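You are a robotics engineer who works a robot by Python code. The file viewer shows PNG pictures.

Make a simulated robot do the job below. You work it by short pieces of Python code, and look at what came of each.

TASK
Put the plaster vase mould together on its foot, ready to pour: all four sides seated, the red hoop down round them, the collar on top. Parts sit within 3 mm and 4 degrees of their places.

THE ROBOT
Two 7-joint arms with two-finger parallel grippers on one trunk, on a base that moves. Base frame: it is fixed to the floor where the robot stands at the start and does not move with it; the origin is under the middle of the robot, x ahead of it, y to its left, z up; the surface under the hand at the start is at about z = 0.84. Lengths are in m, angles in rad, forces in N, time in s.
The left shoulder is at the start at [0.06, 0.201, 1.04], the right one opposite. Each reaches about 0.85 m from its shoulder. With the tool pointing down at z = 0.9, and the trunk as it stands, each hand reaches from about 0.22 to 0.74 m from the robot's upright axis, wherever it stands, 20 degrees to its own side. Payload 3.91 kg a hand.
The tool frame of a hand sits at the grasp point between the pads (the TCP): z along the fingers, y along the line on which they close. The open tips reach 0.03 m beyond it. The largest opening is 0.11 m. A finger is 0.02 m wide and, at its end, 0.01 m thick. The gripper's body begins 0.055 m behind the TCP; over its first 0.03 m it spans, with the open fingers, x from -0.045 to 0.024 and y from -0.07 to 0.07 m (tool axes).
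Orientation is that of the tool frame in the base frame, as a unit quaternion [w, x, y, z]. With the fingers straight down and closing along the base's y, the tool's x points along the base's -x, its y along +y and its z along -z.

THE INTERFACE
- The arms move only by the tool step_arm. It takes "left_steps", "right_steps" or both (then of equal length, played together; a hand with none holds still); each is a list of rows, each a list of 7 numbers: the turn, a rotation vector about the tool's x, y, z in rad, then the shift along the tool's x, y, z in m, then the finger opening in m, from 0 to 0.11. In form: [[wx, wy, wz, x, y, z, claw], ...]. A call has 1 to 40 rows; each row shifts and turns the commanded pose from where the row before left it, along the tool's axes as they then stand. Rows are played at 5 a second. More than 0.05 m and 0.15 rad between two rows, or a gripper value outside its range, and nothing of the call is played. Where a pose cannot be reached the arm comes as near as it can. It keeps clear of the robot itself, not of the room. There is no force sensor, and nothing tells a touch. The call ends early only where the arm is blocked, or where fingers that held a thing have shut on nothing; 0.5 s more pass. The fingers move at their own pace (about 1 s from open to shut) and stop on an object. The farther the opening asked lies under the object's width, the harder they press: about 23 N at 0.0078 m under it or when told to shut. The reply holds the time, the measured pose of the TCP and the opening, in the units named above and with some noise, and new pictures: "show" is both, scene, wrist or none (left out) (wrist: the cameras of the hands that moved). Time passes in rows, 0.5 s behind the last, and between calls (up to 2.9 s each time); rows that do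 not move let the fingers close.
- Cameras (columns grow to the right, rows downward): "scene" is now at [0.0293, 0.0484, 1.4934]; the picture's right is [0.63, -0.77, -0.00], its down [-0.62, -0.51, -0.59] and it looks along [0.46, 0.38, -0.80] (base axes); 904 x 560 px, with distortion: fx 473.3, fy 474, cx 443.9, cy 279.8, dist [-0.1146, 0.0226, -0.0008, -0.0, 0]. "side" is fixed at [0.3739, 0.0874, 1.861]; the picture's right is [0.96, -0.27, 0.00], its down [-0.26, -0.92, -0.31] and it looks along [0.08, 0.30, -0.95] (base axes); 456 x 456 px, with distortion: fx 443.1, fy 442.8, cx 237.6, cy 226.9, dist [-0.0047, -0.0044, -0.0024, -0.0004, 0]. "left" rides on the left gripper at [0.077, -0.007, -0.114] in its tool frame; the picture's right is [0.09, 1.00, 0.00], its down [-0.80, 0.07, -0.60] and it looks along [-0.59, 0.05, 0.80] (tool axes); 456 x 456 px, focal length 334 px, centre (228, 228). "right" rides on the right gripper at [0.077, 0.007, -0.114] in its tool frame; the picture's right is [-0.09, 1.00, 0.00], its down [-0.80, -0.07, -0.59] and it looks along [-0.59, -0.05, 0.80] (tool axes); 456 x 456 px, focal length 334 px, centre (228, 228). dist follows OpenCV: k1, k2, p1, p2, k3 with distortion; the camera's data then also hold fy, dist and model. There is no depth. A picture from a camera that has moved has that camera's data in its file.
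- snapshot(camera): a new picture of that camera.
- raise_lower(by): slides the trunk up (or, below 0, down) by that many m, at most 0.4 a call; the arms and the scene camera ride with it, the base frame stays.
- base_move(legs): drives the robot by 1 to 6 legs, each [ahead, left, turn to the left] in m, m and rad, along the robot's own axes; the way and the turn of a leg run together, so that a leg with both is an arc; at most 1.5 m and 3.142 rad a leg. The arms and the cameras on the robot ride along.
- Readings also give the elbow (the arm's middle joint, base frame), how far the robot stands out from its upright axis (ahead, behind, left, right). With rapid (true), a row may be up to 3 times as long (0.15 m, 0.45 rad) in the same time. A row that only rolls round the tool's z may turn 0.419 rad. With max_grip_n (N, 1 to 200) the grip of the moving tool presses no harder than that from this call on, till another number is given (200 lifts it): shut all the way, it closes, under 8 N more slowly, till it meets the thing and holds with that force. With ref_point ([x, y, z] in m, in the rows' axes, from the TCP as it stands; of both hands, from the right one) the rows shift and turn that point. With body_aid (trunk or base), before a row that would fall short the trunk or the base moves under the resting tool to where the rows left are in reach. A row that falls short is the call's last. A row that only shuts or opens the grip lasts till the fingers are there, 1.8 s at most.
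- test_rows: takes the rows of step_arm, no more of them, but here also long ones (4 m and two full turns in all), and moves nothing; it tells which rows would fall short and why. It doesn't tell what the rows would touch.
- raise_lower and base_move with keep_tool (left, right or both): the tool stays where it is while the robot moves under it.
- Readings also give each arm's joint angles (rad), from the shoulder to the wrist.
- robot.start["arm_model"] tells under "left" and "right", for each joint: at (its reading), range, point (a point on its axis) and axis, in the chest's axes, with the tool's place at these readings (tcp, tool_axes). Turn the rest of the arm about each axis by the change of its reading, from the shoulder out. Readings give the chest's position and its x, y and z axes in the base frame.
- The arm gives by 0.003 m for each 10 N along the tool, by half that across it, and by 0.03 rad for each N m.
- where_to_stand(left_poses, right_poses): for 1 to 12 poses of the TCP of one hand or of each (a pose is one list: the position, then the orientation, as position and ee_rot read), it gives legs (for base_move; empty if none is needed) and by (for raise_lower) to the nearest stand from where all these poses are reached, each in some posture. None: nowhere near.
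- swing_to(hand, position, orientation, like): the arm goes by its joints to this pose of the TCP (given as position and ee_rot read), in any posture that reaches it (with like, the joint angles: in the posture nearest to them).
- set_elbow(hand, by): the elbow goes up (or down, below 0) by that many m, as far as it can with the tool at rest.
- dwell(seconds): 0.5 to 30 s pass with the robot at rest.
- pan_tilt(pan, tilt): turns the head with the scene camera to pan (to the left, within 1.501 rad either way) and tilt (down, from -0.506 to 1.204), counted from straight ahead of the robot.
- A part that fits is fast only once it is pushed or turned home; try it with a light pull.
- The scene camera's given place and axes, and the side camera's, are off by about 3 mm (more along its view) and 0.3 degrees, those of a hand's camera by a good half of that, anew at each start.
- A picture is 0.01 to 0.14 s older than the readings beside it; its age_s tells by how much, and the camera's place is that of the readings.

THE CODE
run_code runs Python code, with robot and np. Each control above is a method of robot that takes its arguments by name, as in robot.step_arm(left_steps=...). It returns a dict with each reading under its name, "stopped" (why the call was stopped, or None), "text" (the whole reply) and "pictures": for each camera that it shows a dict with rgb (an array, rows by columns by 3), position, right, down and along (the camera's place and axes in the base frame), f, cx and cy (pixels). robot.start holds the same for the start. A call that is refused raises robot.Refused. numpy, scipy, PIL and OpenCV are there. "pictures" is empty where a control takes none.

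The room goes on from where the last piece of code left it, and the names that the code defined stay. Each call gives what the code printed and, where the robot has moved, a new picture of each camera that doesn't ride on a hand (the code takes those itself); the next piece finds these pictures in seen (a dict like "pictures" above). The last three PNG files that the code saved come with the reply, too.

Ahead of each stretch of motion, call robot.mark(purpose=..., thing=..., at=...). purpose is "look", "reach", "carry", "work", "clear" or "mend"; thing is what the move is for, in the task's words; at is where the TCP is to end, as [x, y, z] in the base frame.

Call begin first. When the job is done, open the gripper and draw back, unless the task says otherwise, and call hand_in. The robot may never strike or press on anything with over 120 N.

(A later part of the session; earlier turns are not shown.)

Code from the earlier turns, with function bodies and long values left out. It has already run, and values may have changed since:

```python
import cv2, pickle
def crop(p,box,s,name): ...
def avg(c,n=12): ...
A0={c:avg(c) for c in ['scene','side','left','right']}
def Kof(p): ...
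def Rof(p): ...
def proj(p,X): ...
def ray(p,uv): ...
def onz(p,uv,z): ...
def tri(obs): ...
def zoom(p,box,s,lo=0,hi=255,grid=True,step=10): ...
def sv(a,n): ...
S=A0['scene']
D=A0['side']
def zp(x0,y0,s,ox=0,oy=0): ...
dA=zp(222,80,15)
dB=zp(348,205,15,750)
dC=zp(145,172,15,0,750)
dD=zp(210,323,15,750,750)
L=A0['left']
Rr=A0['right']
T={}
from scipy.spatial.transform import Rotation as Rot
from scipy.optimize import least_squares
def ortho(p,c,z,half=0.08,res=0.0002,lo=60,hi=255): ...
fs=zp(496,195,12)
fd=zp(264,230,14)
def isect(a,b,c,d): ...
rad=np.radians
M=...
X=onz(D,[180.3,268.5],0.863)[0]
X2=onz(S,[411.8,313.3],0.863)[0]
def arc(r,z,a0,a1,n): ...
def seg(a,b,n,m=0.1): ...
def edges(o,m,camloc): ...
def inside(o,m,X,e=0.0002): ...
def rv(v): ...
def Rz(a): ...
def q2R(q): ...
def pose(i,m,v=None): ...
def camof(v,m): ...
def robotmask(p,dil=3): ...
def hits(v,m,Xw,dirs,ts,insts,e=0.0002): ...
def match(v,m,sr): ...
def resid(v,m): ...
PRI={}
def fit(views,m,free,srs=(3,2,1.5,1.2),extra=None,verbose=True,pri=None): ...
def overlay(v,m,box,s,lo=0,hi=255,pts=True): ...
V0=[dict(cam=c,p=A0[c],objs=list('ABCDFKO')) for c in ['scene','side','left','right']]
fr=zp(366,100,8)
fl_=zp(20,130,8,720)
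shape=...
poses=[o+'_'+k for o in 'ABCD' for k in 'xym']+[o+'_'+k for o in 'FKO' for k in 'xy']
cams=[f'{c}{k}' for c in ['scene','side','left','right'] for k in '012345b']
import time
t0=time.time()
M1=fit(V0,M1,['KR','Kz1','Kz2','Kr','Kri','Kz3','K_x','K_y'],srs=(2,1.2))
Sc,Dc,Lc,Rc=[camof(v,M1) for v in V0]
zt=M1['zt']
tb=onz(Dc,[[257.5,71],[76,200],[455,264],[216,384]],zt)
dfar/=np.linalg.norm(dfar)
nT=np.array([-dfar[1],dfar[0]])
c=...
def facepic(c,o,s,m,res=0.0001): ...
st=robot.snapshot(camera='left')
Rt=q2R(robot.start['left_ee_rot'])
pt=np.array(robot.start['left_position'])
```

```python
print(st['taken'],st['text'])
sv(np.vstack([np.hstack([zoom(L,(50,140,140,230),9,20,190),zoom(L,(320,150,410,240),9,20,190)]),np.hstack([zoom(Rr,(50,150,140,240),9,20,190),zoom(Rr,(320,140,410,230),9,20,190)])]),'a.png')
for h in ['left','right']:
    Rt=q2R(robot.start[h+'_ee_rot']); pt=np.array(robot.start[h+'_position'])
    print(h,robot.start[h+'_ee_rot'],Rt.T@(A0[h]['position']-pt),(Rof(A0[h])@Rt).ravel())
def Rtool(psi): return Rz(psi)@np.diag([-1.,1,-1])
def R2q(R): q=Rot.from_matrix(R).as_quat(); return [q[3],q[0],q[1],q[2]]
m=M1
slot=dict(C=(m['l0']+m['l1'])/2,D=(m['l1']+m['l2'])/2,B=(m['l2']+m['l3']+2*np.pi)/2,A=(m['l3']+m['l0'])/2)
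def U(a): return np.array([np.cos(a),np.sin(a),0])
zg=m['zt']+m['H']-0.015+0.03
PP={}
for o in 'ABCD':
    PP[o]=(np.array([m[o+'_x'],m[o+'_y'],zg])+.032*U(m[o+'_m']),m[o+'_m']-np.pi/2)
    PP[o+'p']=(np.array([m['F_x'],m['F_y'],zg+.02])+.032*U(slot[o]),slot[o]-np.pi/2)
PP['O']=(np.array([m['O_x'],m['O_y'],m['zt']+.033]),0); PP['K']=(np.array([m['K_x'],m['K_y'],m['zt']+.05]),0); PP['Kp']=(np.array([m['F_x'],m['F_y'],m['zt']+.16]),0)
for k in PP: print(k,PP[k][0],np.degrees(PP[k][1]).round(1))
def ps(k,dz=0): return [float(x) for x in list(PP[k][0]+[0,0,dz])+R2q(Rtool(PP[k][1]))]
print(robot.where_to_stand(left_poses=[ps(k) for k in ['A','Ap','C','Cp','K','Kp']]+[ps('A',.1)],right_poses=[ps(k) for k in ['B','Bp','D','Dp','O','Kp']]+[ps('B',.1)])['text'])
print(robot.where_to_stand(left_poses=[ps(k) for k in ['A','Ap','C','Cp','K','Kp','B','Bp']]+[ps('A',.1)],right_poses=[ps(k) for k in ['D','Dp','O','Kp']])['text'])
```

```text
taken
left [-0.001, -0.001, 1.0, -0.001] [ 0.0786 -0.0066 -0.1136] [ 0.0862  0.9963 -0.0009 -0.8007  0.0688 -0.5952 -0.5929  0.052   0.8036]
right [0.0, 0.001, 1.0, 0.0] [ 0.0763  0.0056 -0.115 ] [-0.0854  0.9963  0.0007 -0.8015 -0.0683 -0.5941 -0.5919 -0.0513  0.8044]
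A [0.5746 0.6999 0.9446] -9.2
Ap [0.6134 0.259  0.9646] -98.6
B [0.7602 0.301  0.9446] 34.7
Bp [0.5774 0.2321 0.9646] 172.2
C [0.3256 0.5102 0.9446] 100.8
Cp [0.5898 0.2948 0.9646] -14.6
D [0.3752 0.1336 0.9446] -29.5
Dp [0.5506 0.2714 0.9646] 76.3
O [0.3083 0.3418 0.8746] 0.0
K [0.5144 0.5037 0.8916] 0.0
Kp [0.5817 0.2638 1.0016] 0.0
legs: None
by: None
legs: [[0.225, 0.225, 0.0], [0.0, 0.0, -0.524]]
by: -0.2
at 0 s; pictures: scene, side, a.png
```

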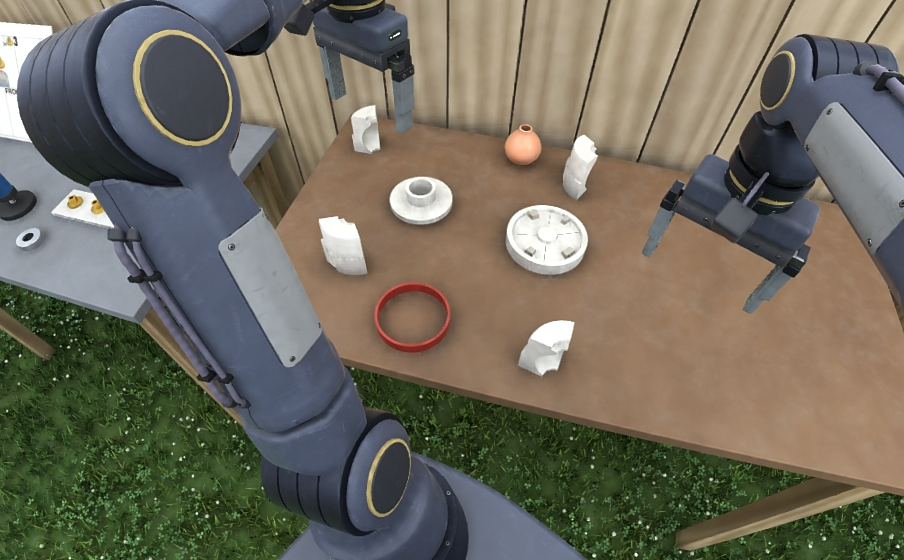

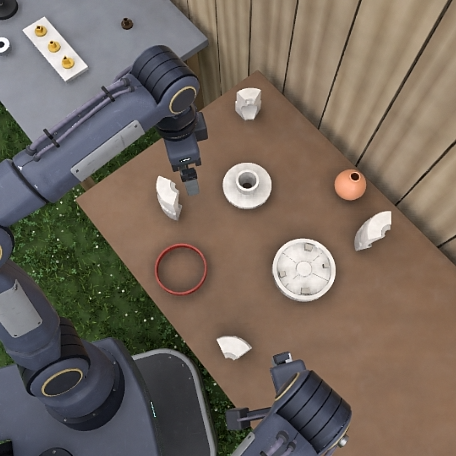

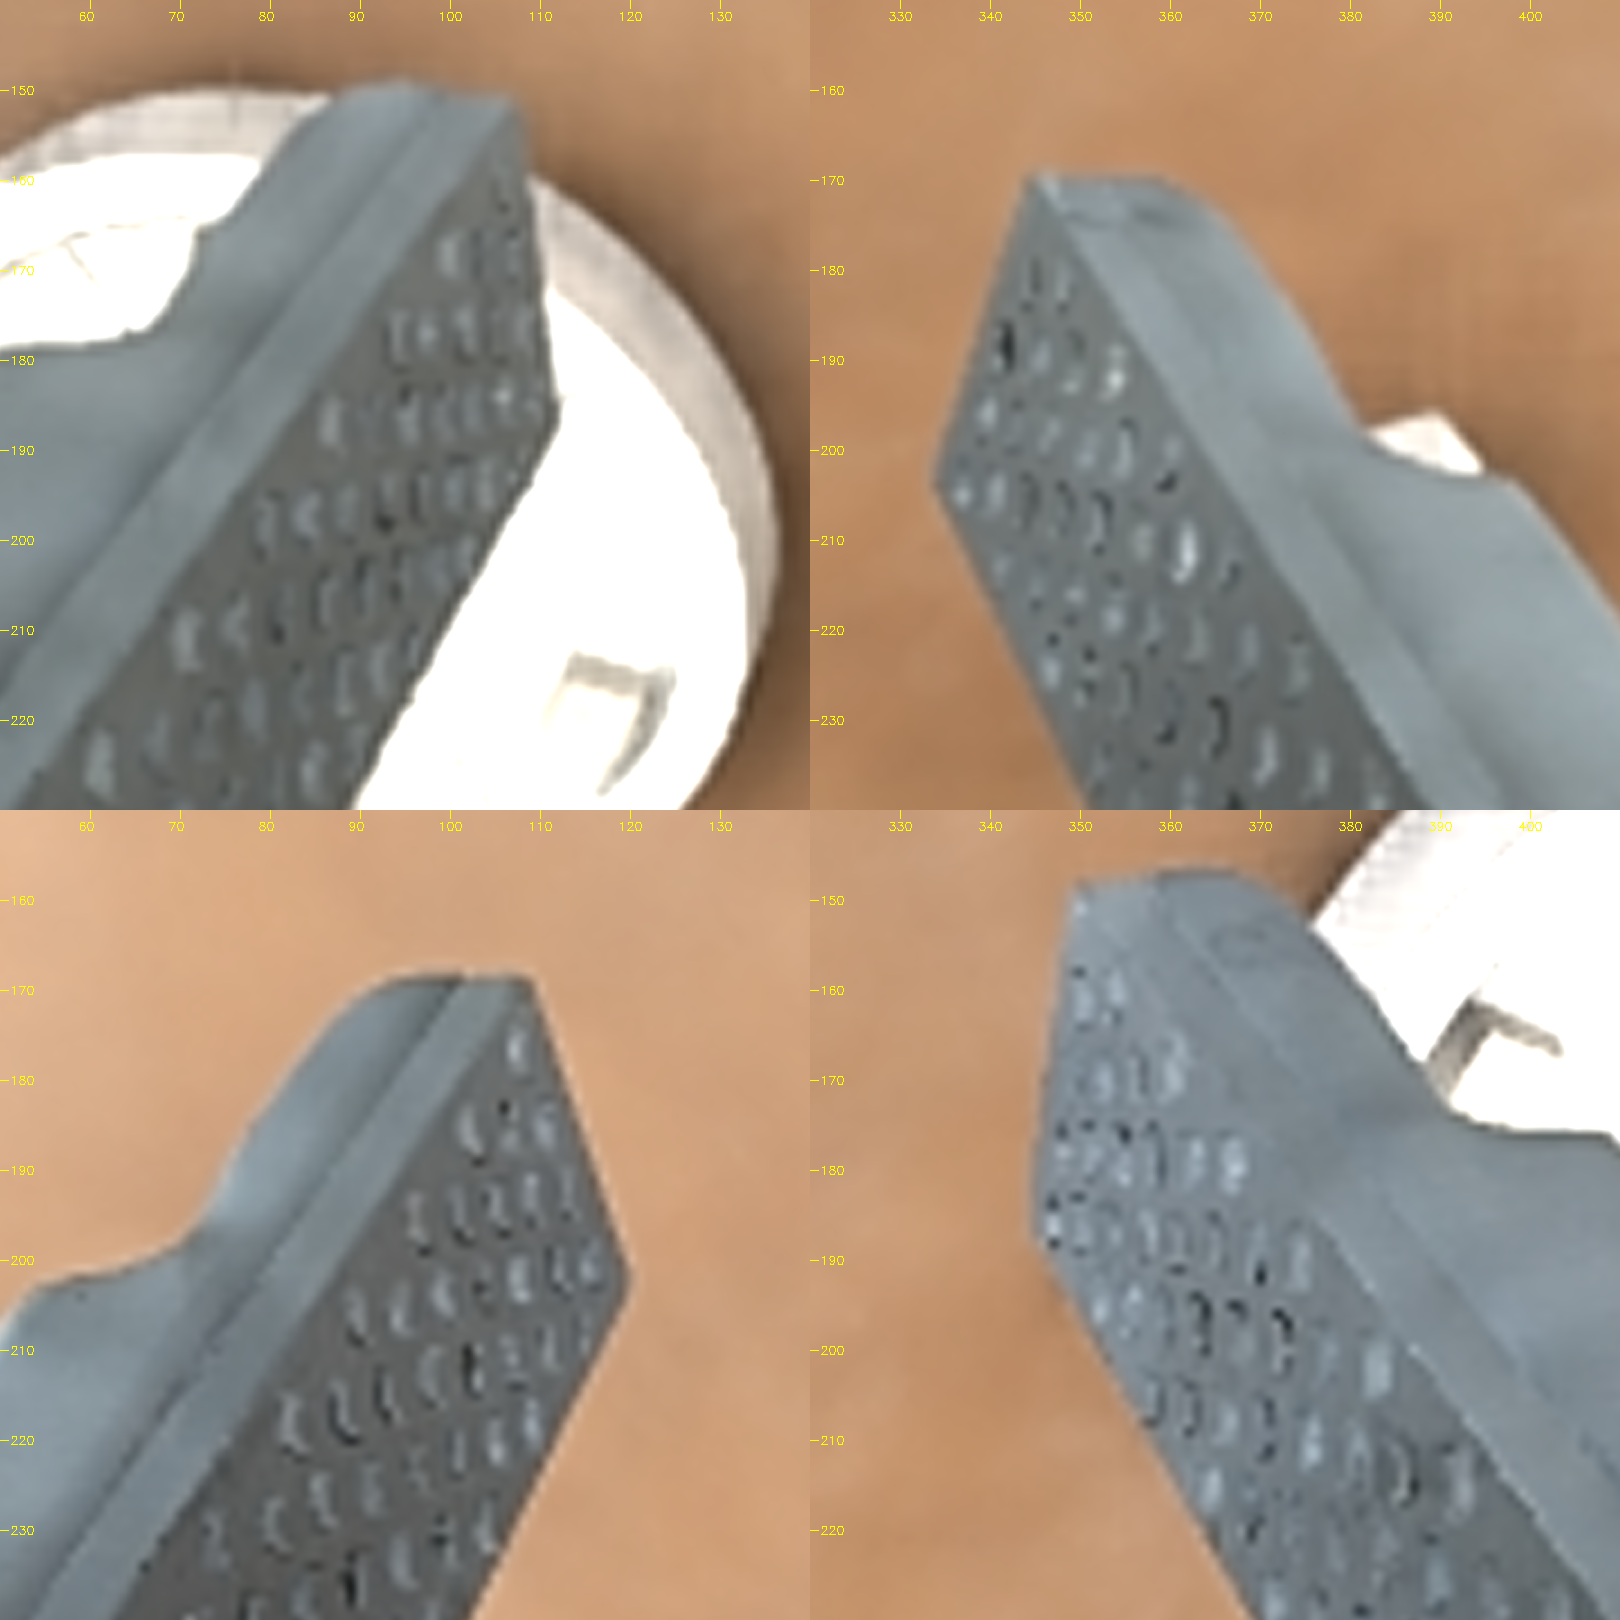

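```python
CT={}
for h,s in [('left',1),('right',-1)]:
    al=np.array([-0.5924,s*0.0513,0.804]); al/=np.linalg.norm(al); ri=np.cross(al,[0,0,1]); ri/=np.linalg.norm(ri); dn=np.cross(al,ri)
    CT[h]=dict(position=np.array([0.077,-s*0.0067,-0.114]),right=ri,down=dn,along=al,f=333.7,cx=227.5,cy=227.5)
    print(ri,dn)
FT={'left':[(107.7,151.2),(344.2,169.2),(112.3,186.3),(333.5,203.3)],'right':[(109.2,168.5),(349.0,147.9),(120.3,202.0),(344.3,186.0)]}
for h in FT:
    for k in (0,2):
        d=ray(CT[h],FT[h][k:k+2]); d=d/np.linalg.norm(d[:,[0,2]],axis=1)[:,None]; t=0.11/(d[1,1]-d[0,1]); print(h,(CT[h]['position']+d*t).ravel()*1000)
def toolof(p,h):
    R=Rof(p).T@Rof(CT[h]); return R,p['position']-R@CT[h]['position']
for h in CT: print(toolof(A0[h],h))
for z in (0.82,0.88):
    print(z,onz(Dc,[[158,440],[150,405],[138,370],[122,343],[105,337]],z)[:,:2].ravel(), onz(Sc,[[420,457],[500,492],[560,528],[595,556],[285,552]],z)[:,:2].ravel())
AM=robot.start['arm_model']
def fk(h,q):
    a=AM[h]; R=np.eye(3); t=np.zeros(3); P=[]
    for i in range(7):
        ax=np.array(a['axis'][i]); p=np.array(a['point'][i]); P.append(R@p+t)
        Ri=rv(ax/np.linalg.norm(ax)*(q[i]-a['at'][i])); t=R@(p-Ri@p)+t; R=R@Ri
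    return R@np.array(a['tool_axes']).T,R@np.array(a['tcp'])+t,P
def ik(h,base,p,psi,q0=None,zc=1.04):
    Rb=Rz(base[2]); pl=Rb.T@(p-np.array([base[0],base[1],zc])); Rl=Rb.T@Rtool(psi)
    q0=np.array(AM[h]['at'] if q0 is None else q0); rg=np.array(AM[h]['range']); rg[6]=[-9,9]
    def f(q):
        R,t,_=fk(h,q); return np.r_[(t-pl)*100,Rot.from_matrix(R@Rl.T).as_rotvec()*30,(q-q0)[:6]*.02]
    s=least_squares(f,q0,bounds=(rg[:,0],rg[:,1])); R,t,P=fk(h,s.x)
    return s.x,np.linalg.norm(t-pl),np.linalg.norm(P[5]-P[1]),P[3]
for base in [(0.09,0.15,rad(25)),(0.10,0.14,rad(12)),(0.07,0.20,rad(25))]:
    print('base',base,'n',np.dot(base[:2],nT))
    for h,ks in [('left',['A','Ap','C','Cp','K','Kp','O','B']),('right',['B','Bp','D','Dp','O','Kp'])]:
        for k in ks:
            q,e,d,el=ik(h,base,*PP[k]); print(h,k,q.round(2),round(e,4),round(d,3),el.round(2))
```

```text
[ 0.0863  0.9963 -0.    ] [-0.801   0.0694 -0.5946]
[-0.0863  0.9963  0.    ] [-0.801  -0.0694 -0.5946]
left [ 10.1152 -55.6566  28.8111  10.492   54.3434  28.9869]
left [ -8.0787 -55.6696  28.6541  -8.2876  54.3304  28.5293]
right [ 11.7191 -54.2352  27.2418  12.264   55.7648  27.4923]
right [ -6.69   -54.1458  27.1974  -6.9997  55.8542  27.0134]
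(array([[-1.    , -0.0019, -0.0014],
       [-0.0019,  1.    , -0.0011],
       [ 0.0014, -0.0011, -1.    ]]), array([0.3805, 0.4597, 1.1669]))
(array([[-1.    ,  0.0011, -0.0007],
       [ 0.0011,  1.    , -0.0006],
       [ 0.0007, -0.0006, -1.    ]]), array([0.4459, 0.0227, 1.1152]))
0.82 [ 0.1731 -0.003   0.1714  0.0703  0.1609  0.1492  0.1377  0.2167  0.1028  0.2402] [ 0.1538  0.1922  0.1864  0.0774  0.1983 -0.0115  0.1973 -0.066  -0.0523  0.2438]
0.88 [0.1846 0.0022 0.183  0.0712 0.1732 0.1456 0.1513 0.2092 0.1184 0.2314] [ 0.1429  0.1794  0.1726  0.0748  0.1834 -0.0062  0.1825 -0.0558 -0.0448  0.2263]
base (0.09, 0.15, np.float64(0.4363323129985824)) n 0.144562967393566
left A [ 0.08  1.12  0.01  0.5  -0.35  1.5  -0.66] 0.0 0.63 [0.36 0.27 0.13]
left Ap [-0.56  1.11  0.2   0.95 -0.46  1.35 -1.33] 0.0 0.578 [0.31 0.1  0.2 ]
left C [ 0.12  0.25  0.18  2.09 -0.51  0.89  1.72] 0.0 0.327 [0.14 0.32 0.3 ]
left Cp [-0.48  1.    0.23  1.12 -0.49  1.29  0.13] 0.0 0.55 [0.31 0.14 0.22]
left K [-0.06  0.81  0.15  1.47 -0.55  1.    0.06] 0.0 0.483 [0.3  0.27 0.22]
left Kp [-0.55  0.97  0.25  1.09 -0.47  1.37  0.43] 0.0 0.557 [0.3  0.13 0.23]
left O [-0.17  0.54  0.39  2.34 -0.87  0.68  0.89] 0.0 0.253 [0.23 0.27 0.28]
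left B [-0.54  1.58 -0.32  0.03  0.02  1.61  0.68] 0.0427 0.65 [0.35 0.04 0.06]
right B [-0.27  1.2  -0.49  0.56  0.1   1.46 -0.11] 0.0 0.625 [ 0.36 -0.17  0.14]
right Bp [-0.7   0.66 -0.63  1.64  0.03  1.   -2.42] 0.0 0.443 [ 0.22 -0.17  0.3 ]
right D [-0.99  0.14 -0.53  2.42 -0.35  0.8   1.67] 0.0 0.232 [ 0.08 -0.28  0.33]
right Dp [-0.76  0.69 -0.58  1.63  0.03  1.01 -0.64] 0.0 0.446 [ 0.21 -0.15  0.3 ]
right O [-1.14  0.84 -0.29  1.96  0.01  0.64  1.34] 0.0 0.362 [ 0.16 -0.06  0.29]
right Kp [-0.72  0.67 -0.61  1.5   0.02  1.14  0.64] 0.0 0.476 [ 0.22 -0.16  0.3 ]
base (0.1, 0.14, np.float64(0.20943951023931956)) n 0.14945361029256138
left A [ 0.36  0.83 -0.01  0.88 -0.33  1.32 -0.67] 0.0 0.589 [0.29 0.36 0.19]
left Ap [-0.32  0.87  0.22  1.28 -0.51  1.23 -1.23] 0.0 0.522 [0.3  0.2  0.23]
left C [ 0.3   0.02  0.01  2.23 -0.46  0.84  1.56] 0.0 0.287 [0.07 0.32 0.32]
left Cp [-0.24  0.77  0.23  1.41 -0.52  1.18  0.21] 0.0 0.494 [0.29 0.23 0.25]
left K [ 0.18  0.6   0.09  1.69 -0.52  0.89  0.03] 0.0 0.432 [0.24 0.33 0.25]
left Kp [-0.31  0.74  0.26  1.38 -0.5   1.27  0.52] 0.0 0.502 [0.27 0.22 0.26]
left O [-0.01  0.34  0.32  2.53 -0.87  0.58  0.91] 0.0 0.197 [0.17 0.31 0.3 ]
left B [-0.32  1.49 -0.06  0.03 -0.27  1.71  0.68] 0.0039 0.65 [0.38 0.11 0.06]
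right B [-0.39  1.52 -0.58  0.03  0.25  1.69 -0.06] 0.0128 0.65 [ 0.37 -0.09  0.06]
right Bp [-0.8   0.83 -0.5   1.45  0.05  1.08 -2.41] 0.0 0.487 [ 0.23 -0.11  0.28]
right D [-1.09  0.35 -0.47  2.27 -0.18  0.77  1.5 ] 0.0 0.274 [ 0.11 -0.21  0.33]
right Dp [-0.86  0.86 -0.46  1.43  0.05  1.09 -0.63] 0.0 0.491 [ 0.22 -0.1   0.27]
right O [-1.24  0.95 -0.21  1.8   0.02  0.72  1.28] 0.0 0.405 [ 0.15 -0.03  0.27]
right Kp [-0.82  0.85 -0.48  1.29  0.05  1.22  0.65] 0.0 0.52 [ 0.23 -0.1   0.27]
base (0.07, 0.2, np.float64(0.4363323129985824)) n 0.1473500792584013
left A [ 0.01  1.1   0.02  0.6  -0.37  1.46 -0.55] 0.0 0.621 [0.36 0.26 0.15]
left Ap [-0.66  1.24  0.17  0.73 -0.42  1.44 -1.31] 0.0 0.607 [0.31 0.05 0.17]
left C [ 0.02  0.31  0.26  2.1  -0.54  0.9   1.93] 0.0 0.324 [0.16 0.31 0.3 ]
left Cp [-0.58  1.11  0.21  0.96 -0.47  1.35  0.17] 0.0 0.577 [0.31 0.1  0.2 ]
left K [-0.15  0.87  0.18  1.44 -0.56  1.02  0.17] 0.0 0.489 [0.31 0.24 0.22]
left Kp [-0.65  1.09  0.22  0.9  -0.44  1.44  0.46] 0.0 0.586 [0.3  0.08 0.21]
left O [-0.3   0.66  0.44  2.25 -0.86  0.72  1.04] 0.0 0.28 [0.26 0.23 0.27]
left B [-0.6   1.6  -0.38  0.03  0.09  1.57  0.75] 0.0599 0.65 [0.34 0.02 0.06]
right B [-0.21  1.15 -0.51  0.62  0.11  1.43 -0.2 ] 0.0 0.619 [ 0.36 -0.19  0.15]
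right Bp [-0.64  0.61 -0.69  1.68  0.02  0.99 -2.55] 0.0 0.435 [ 0.21 -0.19  0.3 ]
right D [-0.85 -0.01 -0.59  2.46 -0.47  0.84  1.55] 0.0 0.22 [ 0.06 -0.32  0.32]
right Dp [-0.71  0.63 -0.64  1.69  0.02  0.99 -0.75] 0.0 0.432 [ 0.21 -0.18  0.3 ]
right O [-1.1   0.75 -0.34  2.12 -0.01  0.57  1.26] 0.0 0.319 [ 0.16 -0.09  0.3 ]
right Kp [-0.67  0.61 -0.66  1.55  0.01  1.12  0.53] 0.0 0.465 [ 0.21 -0.18  0.3 ]
at 0 s; pictures: none, as the robot has not moved
```

```python
from scipy.spatial.transform import Slerp
from scipy.ndimage import gaussian_filter1d
def cur(h):
    return toolof(robot.snapshot(camera=h)['pictures'][h],h)
def psi_of(R,near=0):
    a=np.arctan2(R[1,1],R[0,1])-np.pi/2; return near+(a-near+np.pi)%(2*np.pi)-np.pi
OP={'left':0.11,'right':0.11}; PSI={'left':0.,'right':0.}
def plan(h,wps,v=0.035,w=0.13,blend=0.02,start=None,ramp=2):
    """wps: list of (position, psi or rotation matrix, opening); psi None = in between"""
    R0,p0=start or cur(h); ps0=psi_of(R0,PSI[h])
    tilt=lambda R,ps: Rot.from_matrix(Rtool(ps).T@R).as_rotvec()
    K=[np.r_[p0,ps0,tilt(R0,ps0),OP[h]]]; last=ps0
    for p,r,op in wps:
        if r is None: ps,tl=np.nan,[np.nan]*3
        elif np.ndim(r)==0: ps,tl=r,np.zeros(3); last=ps
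        else: ps=psi_of(r,last); tl=tilt(r,ps); last=ps
        K.append(np.r_[p,ps,tl,np.nan if op is None else op])
    K=np.array(K); s=np.r_[0,np.cumsum(np.linalg.norm(np.diff(K[:,:3],axis=0),axis=1)+1e-9)]
    for j in range(3,8):
        ok=~np.isnan(K[:,j]); K[:,j]=np.interp(s,s[ok],K[ok,j])
    dK=np.diff(K,axis=0); c=np.maximum(np.linalg.norm(dK[:,:3],axis=1)/v,np.linalg.norm(dK[:,3:7],axis=1)/w)+1e-6
    s=np.r_[0,np.cumsum(c)]; N=600; u=np.linspace(0,s[-1],N); Q=np.array([np.interp(u,s,K[:,j]) for j in range(8)]).T
    if len(K)>2 and blend>0:
        sg=min(blend/v/(s[-1]/N),N/5); E=np.vstack([2*Q[0]-Q[:0:-1],Q,2*Q[-1]-Q[-2::-1]]); Q=gaussian_filter1d(E,sg,axis=0)[N-1:2*N-1]
    n=max(1,int(np.ceil(s[-1])))
    while True:
        k=np.arange(n); wt=np.minimum(1,np.minimum(k+1,n-k)/(ramp+1))
        if wt.sum()>=s[-1]: break
        n+=1
    t=np.r_[0,np.cumsum(wt)]/wt.sum()*s[-1]; Z=np.array([np.interp(t,u,Q[:,j]) for j in range(8)]).T
    rows=[]; Rs=[Rtool(z[3])@rv(z[4:7]) for z in Z]
    for i in range(n):
        rows.append([float(x) for x in np.r_[Rot.from_matrix(Rs[i].T@Rs[i+1]).as_rotvec(),Rs[i].T@(Z[i+1,:3]-Z[i,:3]),np.clip(Z[i+1,7],0,.11)]])
    return rows,Z
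def report(h,r,tgt=None):
    R,p=cur(h); PSI[h]=psi_of(R,PSI[h])
    print(h,'t',r['t'],'stopped',r['stopped'],'p',p,'read',r[h+'_position'],'psi %.2f'%np.degrees(PSI[h]),'zaxis',R[:2,2],'op',r[h+'_opening'],'q',r[h+'_joint angles'],'' if tgt is None else 'err mm %s'%((p-tgt)*1000).round(1))
def go(h,wps,kw={},**k):
    rows,Z=plan(h,wps,**k)
    assert len(rows)<=40,len(rows)
    r=robot.step_arm(**{h+'_steps':rows},**kw); OP[h]=rows[-1][6]; PSI[h]=Z[-1,3]; report(h,r,Z[-1,:3]); return r
def test(h,wps,**k):
    rows,Z=plan(h,wps,**k); r=robot.test_rows(**{h+'_steps':rows}); print(len(rows),'rows:',r['text']); return r
def mark(pu,th,at): robot.mark(purpose=pu,thing=th,at=[float(x) for x in at])
def view(c,objs,n=4,**k):
    v=dict(cam=c,p=avg(c,n),objs=list(objs),**k)
    v['tool']={h:(toolof(v['p'],h) if c==h else cur(h)) for h in CT}
    if c in CT: v.setdefault('srk',2)
    return v
tgt=PP['C'][0]+[0,0,0.04]
W=[(tgt+[0.005,-0.005,0.04],PP['C'][1]-0.1,0.075),(tgt,PP['C'][1],0.07)]
test('left',W)
```

```text
16 rows: every row is in reach
at 0 s; pictures: scene, side
```

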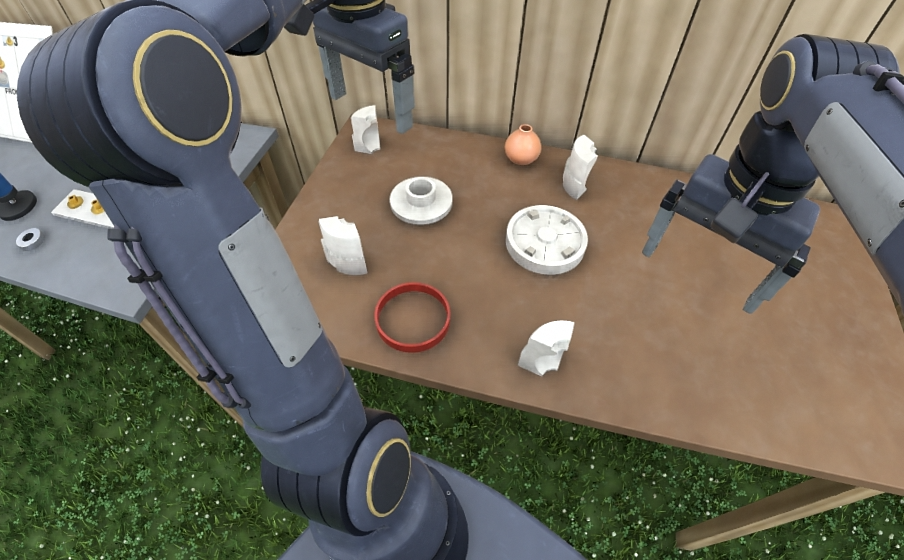

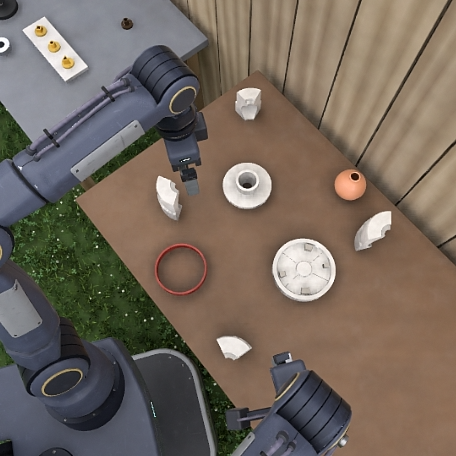

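```python
mark('reach','first mould side',PP['C'][0])
r=go('left',W); print(r['text'])
v1=view('left','CFKOA')
sv(overlay(v1,M1,(0,0,456,300),3.5),'a.png')
```

```text
left t 4.3 stopped None p [0.3262 0.5076 0.9863] read [0.3277, 0.509, 0.9854] psi 100.55 zaxis [ 0.0019 -0.0015] op 0.0712 q [0.471, 0.169, -0.295, 1.686, -0.23, 1.061, 1.087] err mm [ 0.7 -2.6  1.7]
t: 4.3
left_position: [0.3277, 0.509, 0.9854]
left_ee_rot: [0.0, 0.769, -0.64, 0.001]
left_opening: 0.0712
left_joint angles: [0.471, 0.169, -0.295, 1.686, -0.23, 1.061, 1.087]
left_elbow: [0.1139, 0.3391, 1.341]
right_position: [0.4453, 0.0241, 1.114]
right_ee_rot: [-0.001, 0.001, 1.0, -0.001]
right_opening: 0.11
right_joint angles: [-0.963, 0.648, -0.49, 1.26, -0.012, 1.477, 0.536]
right_elbow: [0.1767, -0.1388, 1.3495]
left joints allow a turn about the tool's z of: [4.189, -1.92]
trunk travel left (down, up): [-0.484, 0.106]
robot x, y, heading: [0.0023, -0.0021, 0.002]
stands out: [0.496, 0.287, 0.563, 0.296]
chest position: [0.0019, 0.0007, 1.0401]
chest axes: [[1.0, 0.0, -0.0014], [0.0, 1.0, -0.0012], [0.0014, 0.0012, 1.0]]
head pan, tilt: [0.686, 0.932]
at 4 s; pictures: scene, side, a.png
```

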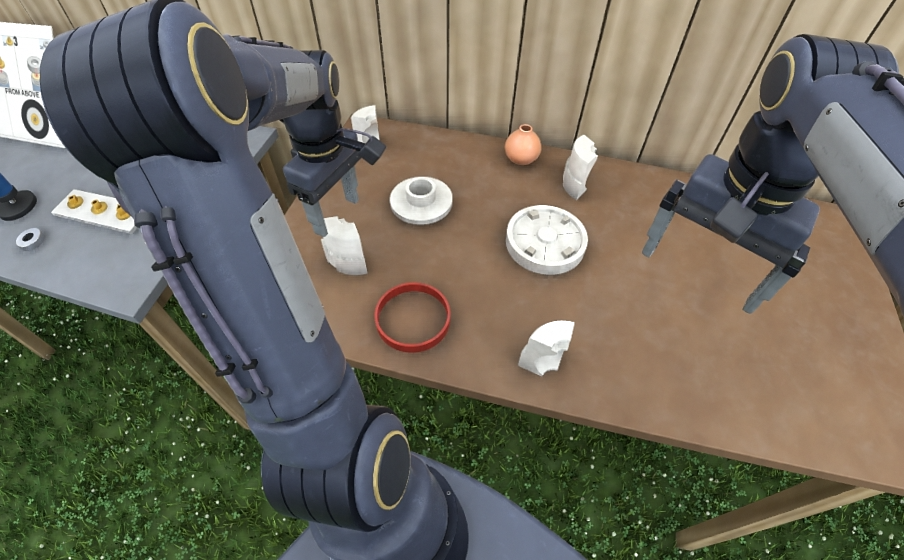

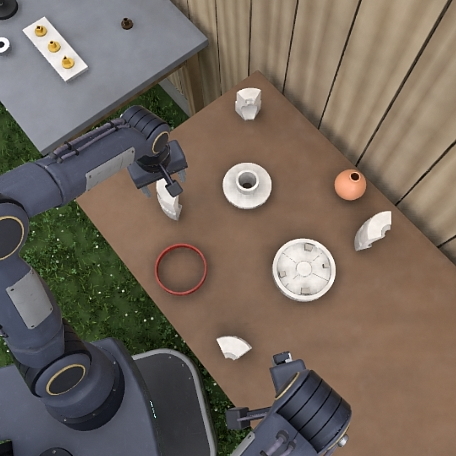

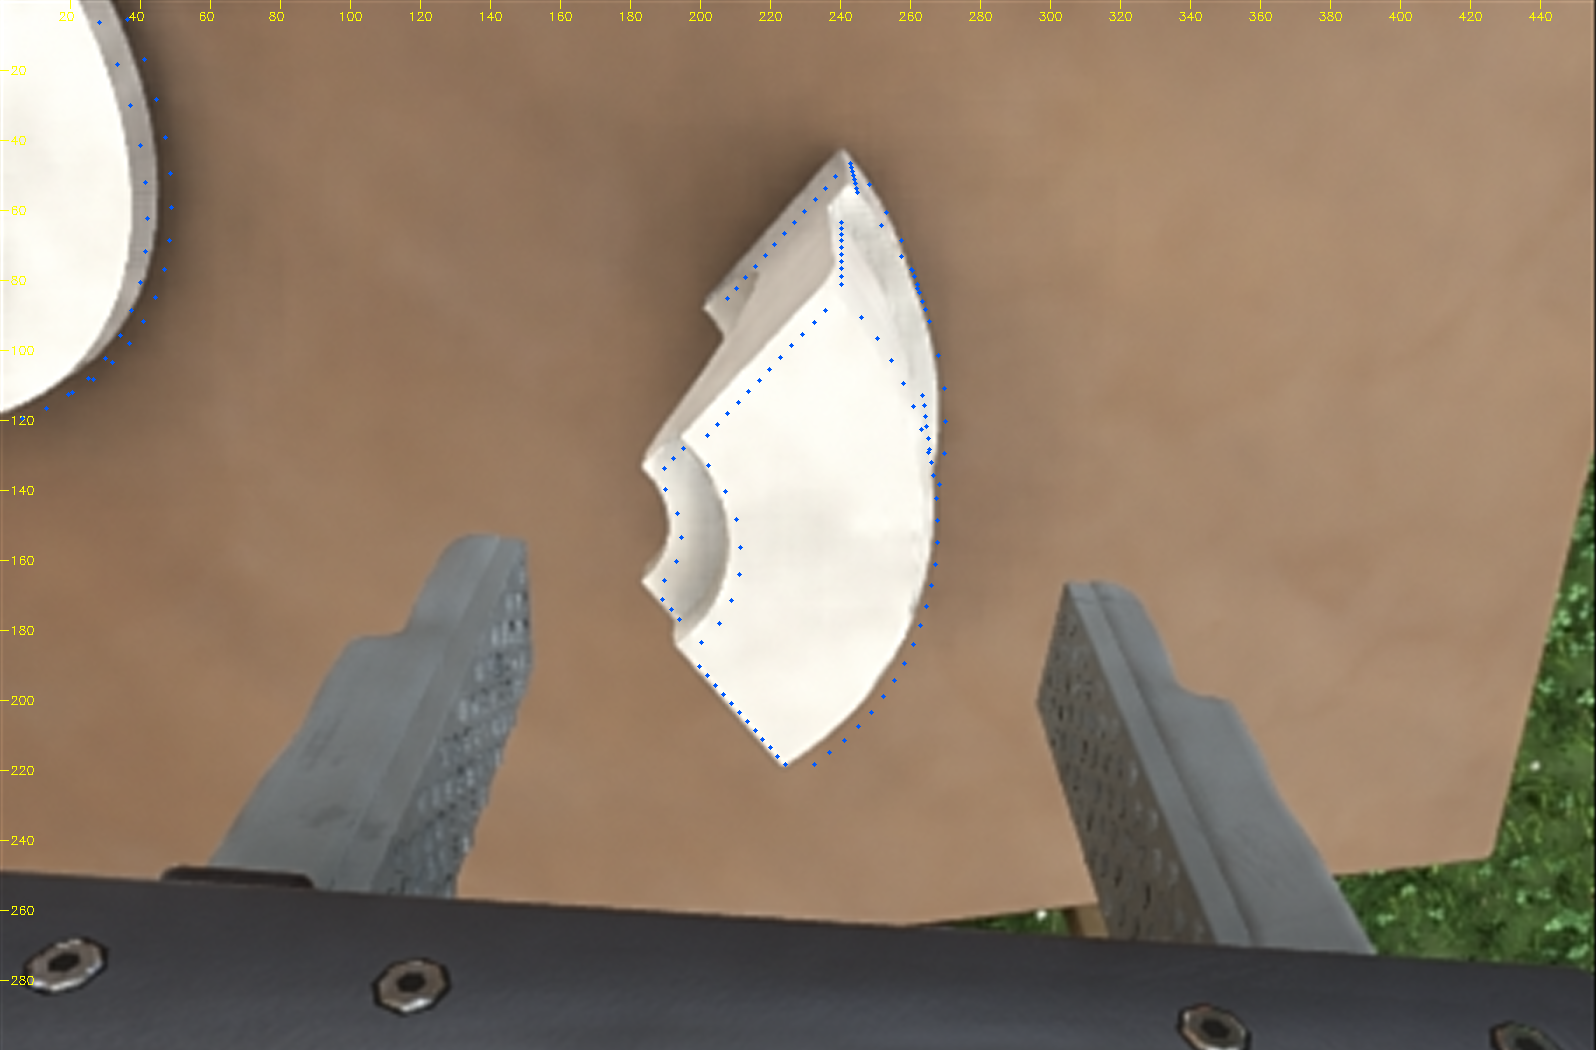

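```python
for rr in (robot.start,r):
    R_,t_,_=fk('left',rr['left_joint angles']); print('fk',np.array(rr['chest axes']).T@t_+rr['chest position'],rr['left_position'])
def vdelta(v,m):
    i=v.get('id')
    if i is None: return np.eye(3),np.zeros(3)
    return rv([m[i+'d3'],m[i+'d4'],m[i+'d5']]),np.array([m[i+'d0'],m[i+'d1'],m[i+'d2']])
def toolv(v,m):
    v=v.get('hv',v); dR,dt=vdelta(v,m); R,p=v['tool'][v['cam']]; return dR@R,p+dt
def camof(v,m):
    p=v['p']; c=v['cam']
    if 'R0' not in v: v['R0']=Rof(p)
    R=v['R0']; R2=rv([m[c+'3'],m[c+'4'],m[c+'5']])@R
    q={k:p[k] for k in p if k in('f','fy','cx','cy','dist','rgb','rgbf')}
    if c in CT: q['cx']=q['cy']=227.5
    pos=p['position']+R.T@np.array([m[c+'0'],m[c+'1'],m[c+'2']])
    if 'id' in v:
        dR,dt=vdelta(v,m); pv=v['tool'][c][1] if c in CT else pos; pos=pv+dt+dR@(pos-pv); R2=R2@dR.T
    q['position']=pos; q['right'],q['down'],q['along']=R2
    return q
def pose(i,m,v=None):
    R=rv([m[i+'_rx'],m[i+'_ry'],0])@Rz(m[i+'_m'])
    if i.endswith('h'):
        Rt,pt=toolv(v,m); G=Rt@np.diag([-1.,1,-1])
        return G@R, pt+G@np.array([m[i+'_x'],m[i+'_y'],m[i+'_z']])
    return R,np.array([m[i+'_x'],m[i+'_y'],m['zt']+m[i+'_z']])
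def addid(v,name,m,st=0.0009,sr=0.002):
    v['id']=name; ks=[name+'d%d'%k for k in range(6)]
    for j,k in enumerate(ks): m[k]=0.; PRI[k]=(0,st if j<3 else sr)
    return ks
def camtool(h,m):
    R=Rof(CT[h]); q=dict(CT[h]); q['position']=CT[h]['position']+R.T@np.array([m[h+'0'],m[h+'1'],m[h+'2']])
    q['right'],q['down'],q['along']=rv([m[h+'3'],m[h+'4'],m[h+'5']])@R; return q
# long pad edges, measured in the start pictures
def edgepts(p,a,b,n=12):
    a=np.array(a,float);b=np.array(b,float);d=(b-a)/np.linalg.norm(b-a);nn=np.array([-d[1],d[0]]);ts=np.arange(-3,3.01,.1)
    Uv=a+(b-a)*np.linspace(0,1,n)[:,None];Q=Uv[:,None]+nn*ts[None,:,None]
    pr=cv2.remap(p['rgbf'].astype(np.float32),Q[...,0].astype(np.float32),Q[...,1].astype(np.float32),cv2.INTER_CUBIC)
    g=np.linalg.norm(gaussian_filter1d(pr,6,axis=1,order=1,mode='nearest'),axis=2); return Uv+nn*ts[g.argmax(1)][:,None]
FE={'left':[(1,-1,edgepts(L,(100,160.5),(40,247))),(1,1,edgepts(L,(350,178),(405,268))),(-1,-1,edgepts(L,(109,193),(80,247))),(-1,1,edgepts(L,(336,208),(360,259)))],
    'right':[(1,-1,edgepts(Rr,(104,177),(42,267))),(-1,-1,edgepts(Rr,(117,209),(90,266))),(-1,1,edgepts(Rr,(348,193),(379,247)))]}
M1['fw']=0.0093; M1['fz']=0.029; PRI['fz']=(0.029,0.001); PRI['fw']=(0.0095,0.0007)
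def fingers(m):
    out=[]
    for h in CT:
        q=camtool(h,m); w=m['fw']
        out.append((proj(q,[[w,-.055,m['fz']],[w,.055,m['fz']],[-w,-.055,m['fz']],[-w,.055,m['fz']]])-FT[h]).ravel()/0.4)
        for sx,sy,uv in FE[h]:
            ab=proj(q,[[sx*w,sy*.055,.03],[sx*w,sy*.055,-.03]]); d=ab[1]-ab[0]; d/=np.linalg.norm(d); e=((uv-ab[0])@[-d[1],d[0]])/0.8
            out.append(np.sign(e)*np.sqrt(np.log1p(e*e)))
    return np.concatenate(out)
def tie(m):
    return np.r_[fingers(m),np.array([m['l1']-m['l0']-2*m['C_h'],m['l2']-m['l1']-2*m['D_h'],m['l3']+2*np.pi-m['l2']-2*m['B_h'],m['l0']-m['l3']-2*m['A_h']])/0.001]
for v in V0[2:]: v['tool']={v['cam']:toolof(v['p'],v['cam'])}
vk=addid(V0[2],'vL',M1)+addid(V0[3],'vR',M1)+addid(v1,'v1',M1)
M2=fit(V0[2:]+[v1],M1,vk,srs=(3,2),verbose=False)
M2=fit(V0+[v1],M2,shape+poses+cams+vk+['fw','fz'],srs=(1.5,1.2),extra=tie)
print(fingers(M2).round(1))
sv(overlay(v1,M2,(0,0,456,300),3.5),'a.png')
Rt,pt=toolv(v1,M2); Ro,to=pose('C',M2); print('axis top in tool',Rt.T@(to+[0,0,M2['H']]-pt)*1000,np.degrees(M2['C_m']-np.pi/2-psi_of(Rt,PSI['left'])))
```

```text
fk [0.3807 0.4577 1.1692] [0.3821, 0.4595, 1.1672]
fk [0.3256 0.5072 0.9874] [0.3277, 0.509, 0.9854]
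[('scene', 828, 0.14), ('side', 752, 0.16), ('left', 342, 0.14), ('right', 99, 0.17), ('left', 125, 0.16)]
zt 839.8±1.4; H 88.2±0.4; hs 40.7±0.7; R1 60.2±0.3; R2b 55.9±0.4; R2t 54.2±0.3; r3 23.0±0.3; d3 7.0±0.3; r4 13.1±0.3; gap 0.3±0.2; Rf 72.2±0.2; hf 24.6±0.3; Ri 62.8±0.2; fl 19.6±0.5; rbt 16.8±0.3; hb 24.3±0.6; l0 25.36±0.30; l1 125.36±0.31; l2 207.20±0.29; l3 -42.49±0.38; KR 60.0±0.2; Kz1 5.0±0.4; Kz2 15.8±0.4; Kr 28.0±0.2; Kri 21.7±0.2; Kz3 42.2±0.5; ORo 60.0±0.2; ORi 55.5±0.2; Oh 18.5±0.5; A_h 33.92±0.17; B_h 55.16±0.19; C_h 50.00±0.12; D_h 40.92±0.15; A_x 571.9±1.0; A_y 669.3±1.2; A_m 80.81±0.53; B_x 781.7±1.3; B_y 274.8±0.9; B_m 124.79±0.36; C_x 358.9±0.7; C_y 516.7±0.8; C_m 190.78±0.15; D_x 361.7±0.7; D_y 105.2±0.8; D_m 60.71±0.28; F_x 584.4±0.9; F_y 263.8±0.7; K_x 516.8±0.8; K_y 504.3±0.8; O_x 310.2±0.6; O_y 341.8±0.6; scene0 3.0±1.0; scene1 -0.8±1.1; scene2 2.2±1.5; scene3 0.16±0.06; scene4 0.11±0.06; scene5 0.18±0.07; sceneb 0.08±0.05; side0 1.1±1.8; side1 -0.0±1.9; side2 -1.0±2.0; side3 0.02±0.10; side4 -0.11±0.10; side5 0.10±0.08; sideb 0.00±0.05; left0 0.5±0.2; left1 0.7±0.5; left2 0.9±0.7; left3 -0.02±0.08; left4 -0.01±0.08; left5 -0.08±0.06; leftb 0.20±0.08; right0 -0.3±0.3; right1 1.5±0.6; right2 3.1±0.7; right3 -0.16±0.11; right4 0.08±0.10; right5 0.01±0.06; rightb 0.21±0.13; vLd0 -0.0±0.6; vLd1 -0.3±0.7; vLd2 0.2±0.7; vLd3 -0.5±1.4; vLd4 0.2±1.5; vLd5 -0.7±1.3; vRd0 -1.0±0.7; vRd1 0.3±0.8; vRd2 0.4±0.8; vRd3 0.8±1.7; vRd4 0.9±1.7; vRd5 1.1±1.6; v1d0 0.6±0.6; v1d1 0.2±0.6; v1d2 -0.6±0.7; v1d3 0.1±1.7; v1d4 0.5±1.4; v1d5 0.3±1.4; fw 9.5±0.0; fz 29.1±0.8
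[-0.2 -1.8  0.6 -0.1  0.7  2.  -0.3 -0.1 -0.1  0.6  0.2  0.1  0.2 -0.1 -0.1 -0.   0.1  0.4  0.1  0.3 -0.   0.1  0.  -0.1 -0.1 -0.3 -0.4 -0.1  0.1
 -0.1  0.  -0.3 -0.2  0.1 -0.2  0.  -0.1 -0.4  0.  -0.3 -1.  -0.3 -0.3 -0.2  0.1  0.1 -0.1  0.1 -1.3  0.2  0.1  0.2  0.   0.2  0.1  0.  -0.6 -1.9
  0.1  1.3 -0.   1.1 -0.8 -0.7  0.2  0.4  0.3  0.3  0.6  0.   0.3  0.6  0.3  0.3  0.4  0.3 -0.3 -0.  -0.1 -0.1 -0.3 -0.1 -0.3 -0.2 -0.3 -0.1 -0.3
 -0.3  0.1  0.4  0.2 -1.5 -0.1 -1.3  0.4  0.2  0.2  0.1  0.   0.1]
axis top in tool [ -2.8978 -33.0203  57.6639] 0.21722997250021206
at 4 s; pictures: a.png
```

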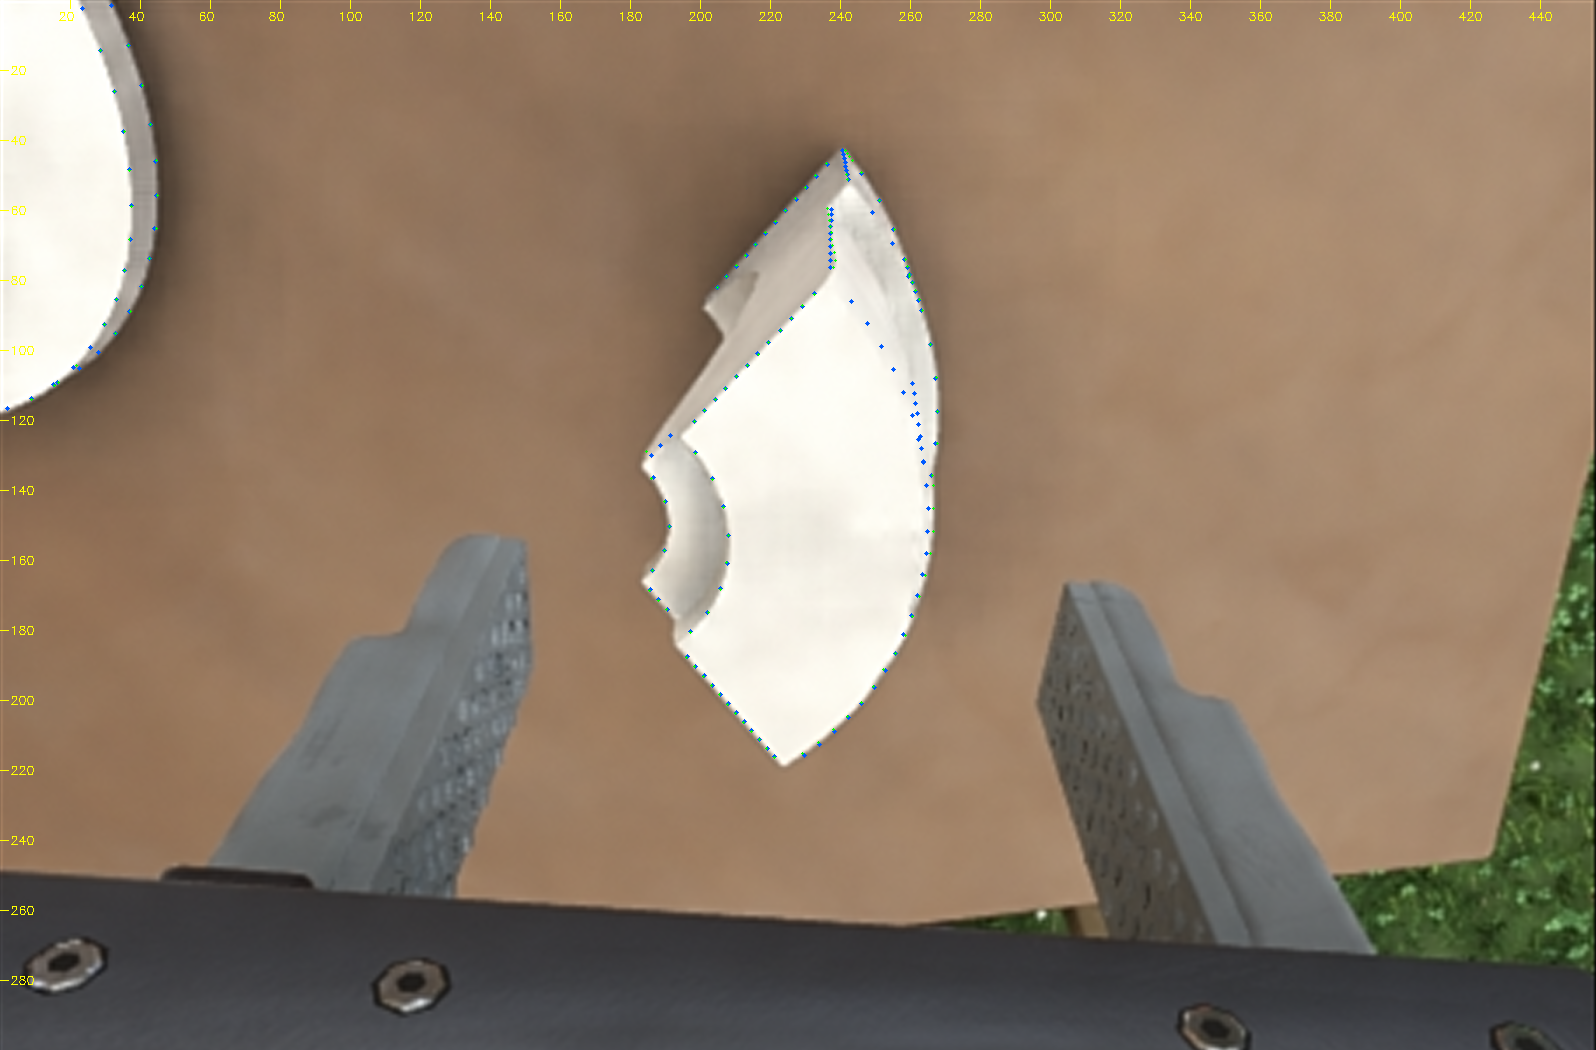

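```python
m=M2
def grasp_pose(o,m,depth=0.017):
    h=m[o+'_h']; xin=max(m['r4']*np.cos(h),np.sqrt(m['r4']**2-0.0097**2)); xo=m['R2t']+0.0004
    return np.array([m[o+'_x'],m[o+'_y'],m['zt']+m[o+'_z']+m['H']+m['fz']-depth])+(xin+xo)/2*U(m[o+'_m']),xo-xin
g,wd=grasp_pose('C',m); ps_=m['C_m']-np.pi/2; print(g,wd)
mark('reach','first mould side',g)
r=go('left',[(g+[0,0,0.02],ps_,0.064),(g,ps_,0.058)],start=toolv(v1,m),v=0.015,blend=0.005,ramp=1)
def grip(h,op,**kw):
    r=robot.step_arm(**{h+'_steps':[[0,0,0,0,0,0,float(op)]]},**kw); OP[h]=op; report(h,r); return r
v2=view('left','CK'); k2=addid(v2,'v2',m)
m=fit([v2],m,k2,srs=(2,1))
Rt,pt=toolv(v2,m); e=Rt.T@(g-pt)*1000; print('grasp error in tool',e)
if np.abs(e[:2]).max()<1.3:
    r=grip('left',wd-0.009)
v3=view('left','CK')
sv(np.hstack([overlay(v2,m,(120,20,340,290),4),zoom(v3['p'],(120,20,340,290),4,step=20)]),'a.png')
```

```text
[0.3278 0.5108 0.94  ] 0.045835001691598154
left t 6.0 stopped None p [0.3266 0.5122 0.9398] read [0.3277, 0.512, 0.9391] psi 100.89 zaxis [-0.0015 -0.0057] op 0.057 q [0.506, 0.253, -0.309, 1.728, -0.206, 0.93, 1.066] err mm [-1.2  1.4 -0.2]
[('left', 103, 0.24)]
v2d0 0.7±0.1; v2d1 -1.4±0.1; v2d2 0.6±0.2; v2d3 2.8±1.4; v2d4 0.1±0.8; v2d5 1.7±1.4
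grasp error in tool [ 0.1157 -0.4229  0.3125]
left t 6.7 stopped None p [0.3277 0.5119 0.9401] read [0.3276, 0.5106, 0.939] psi 100.99 zaxis [-0.0012  0.0039] op 0.0452 q [0.501, 0.251, -0.311, 1.733, -0.215, 0.925, 1.077]
at 7 s; pictures: scene, side, a.png
```

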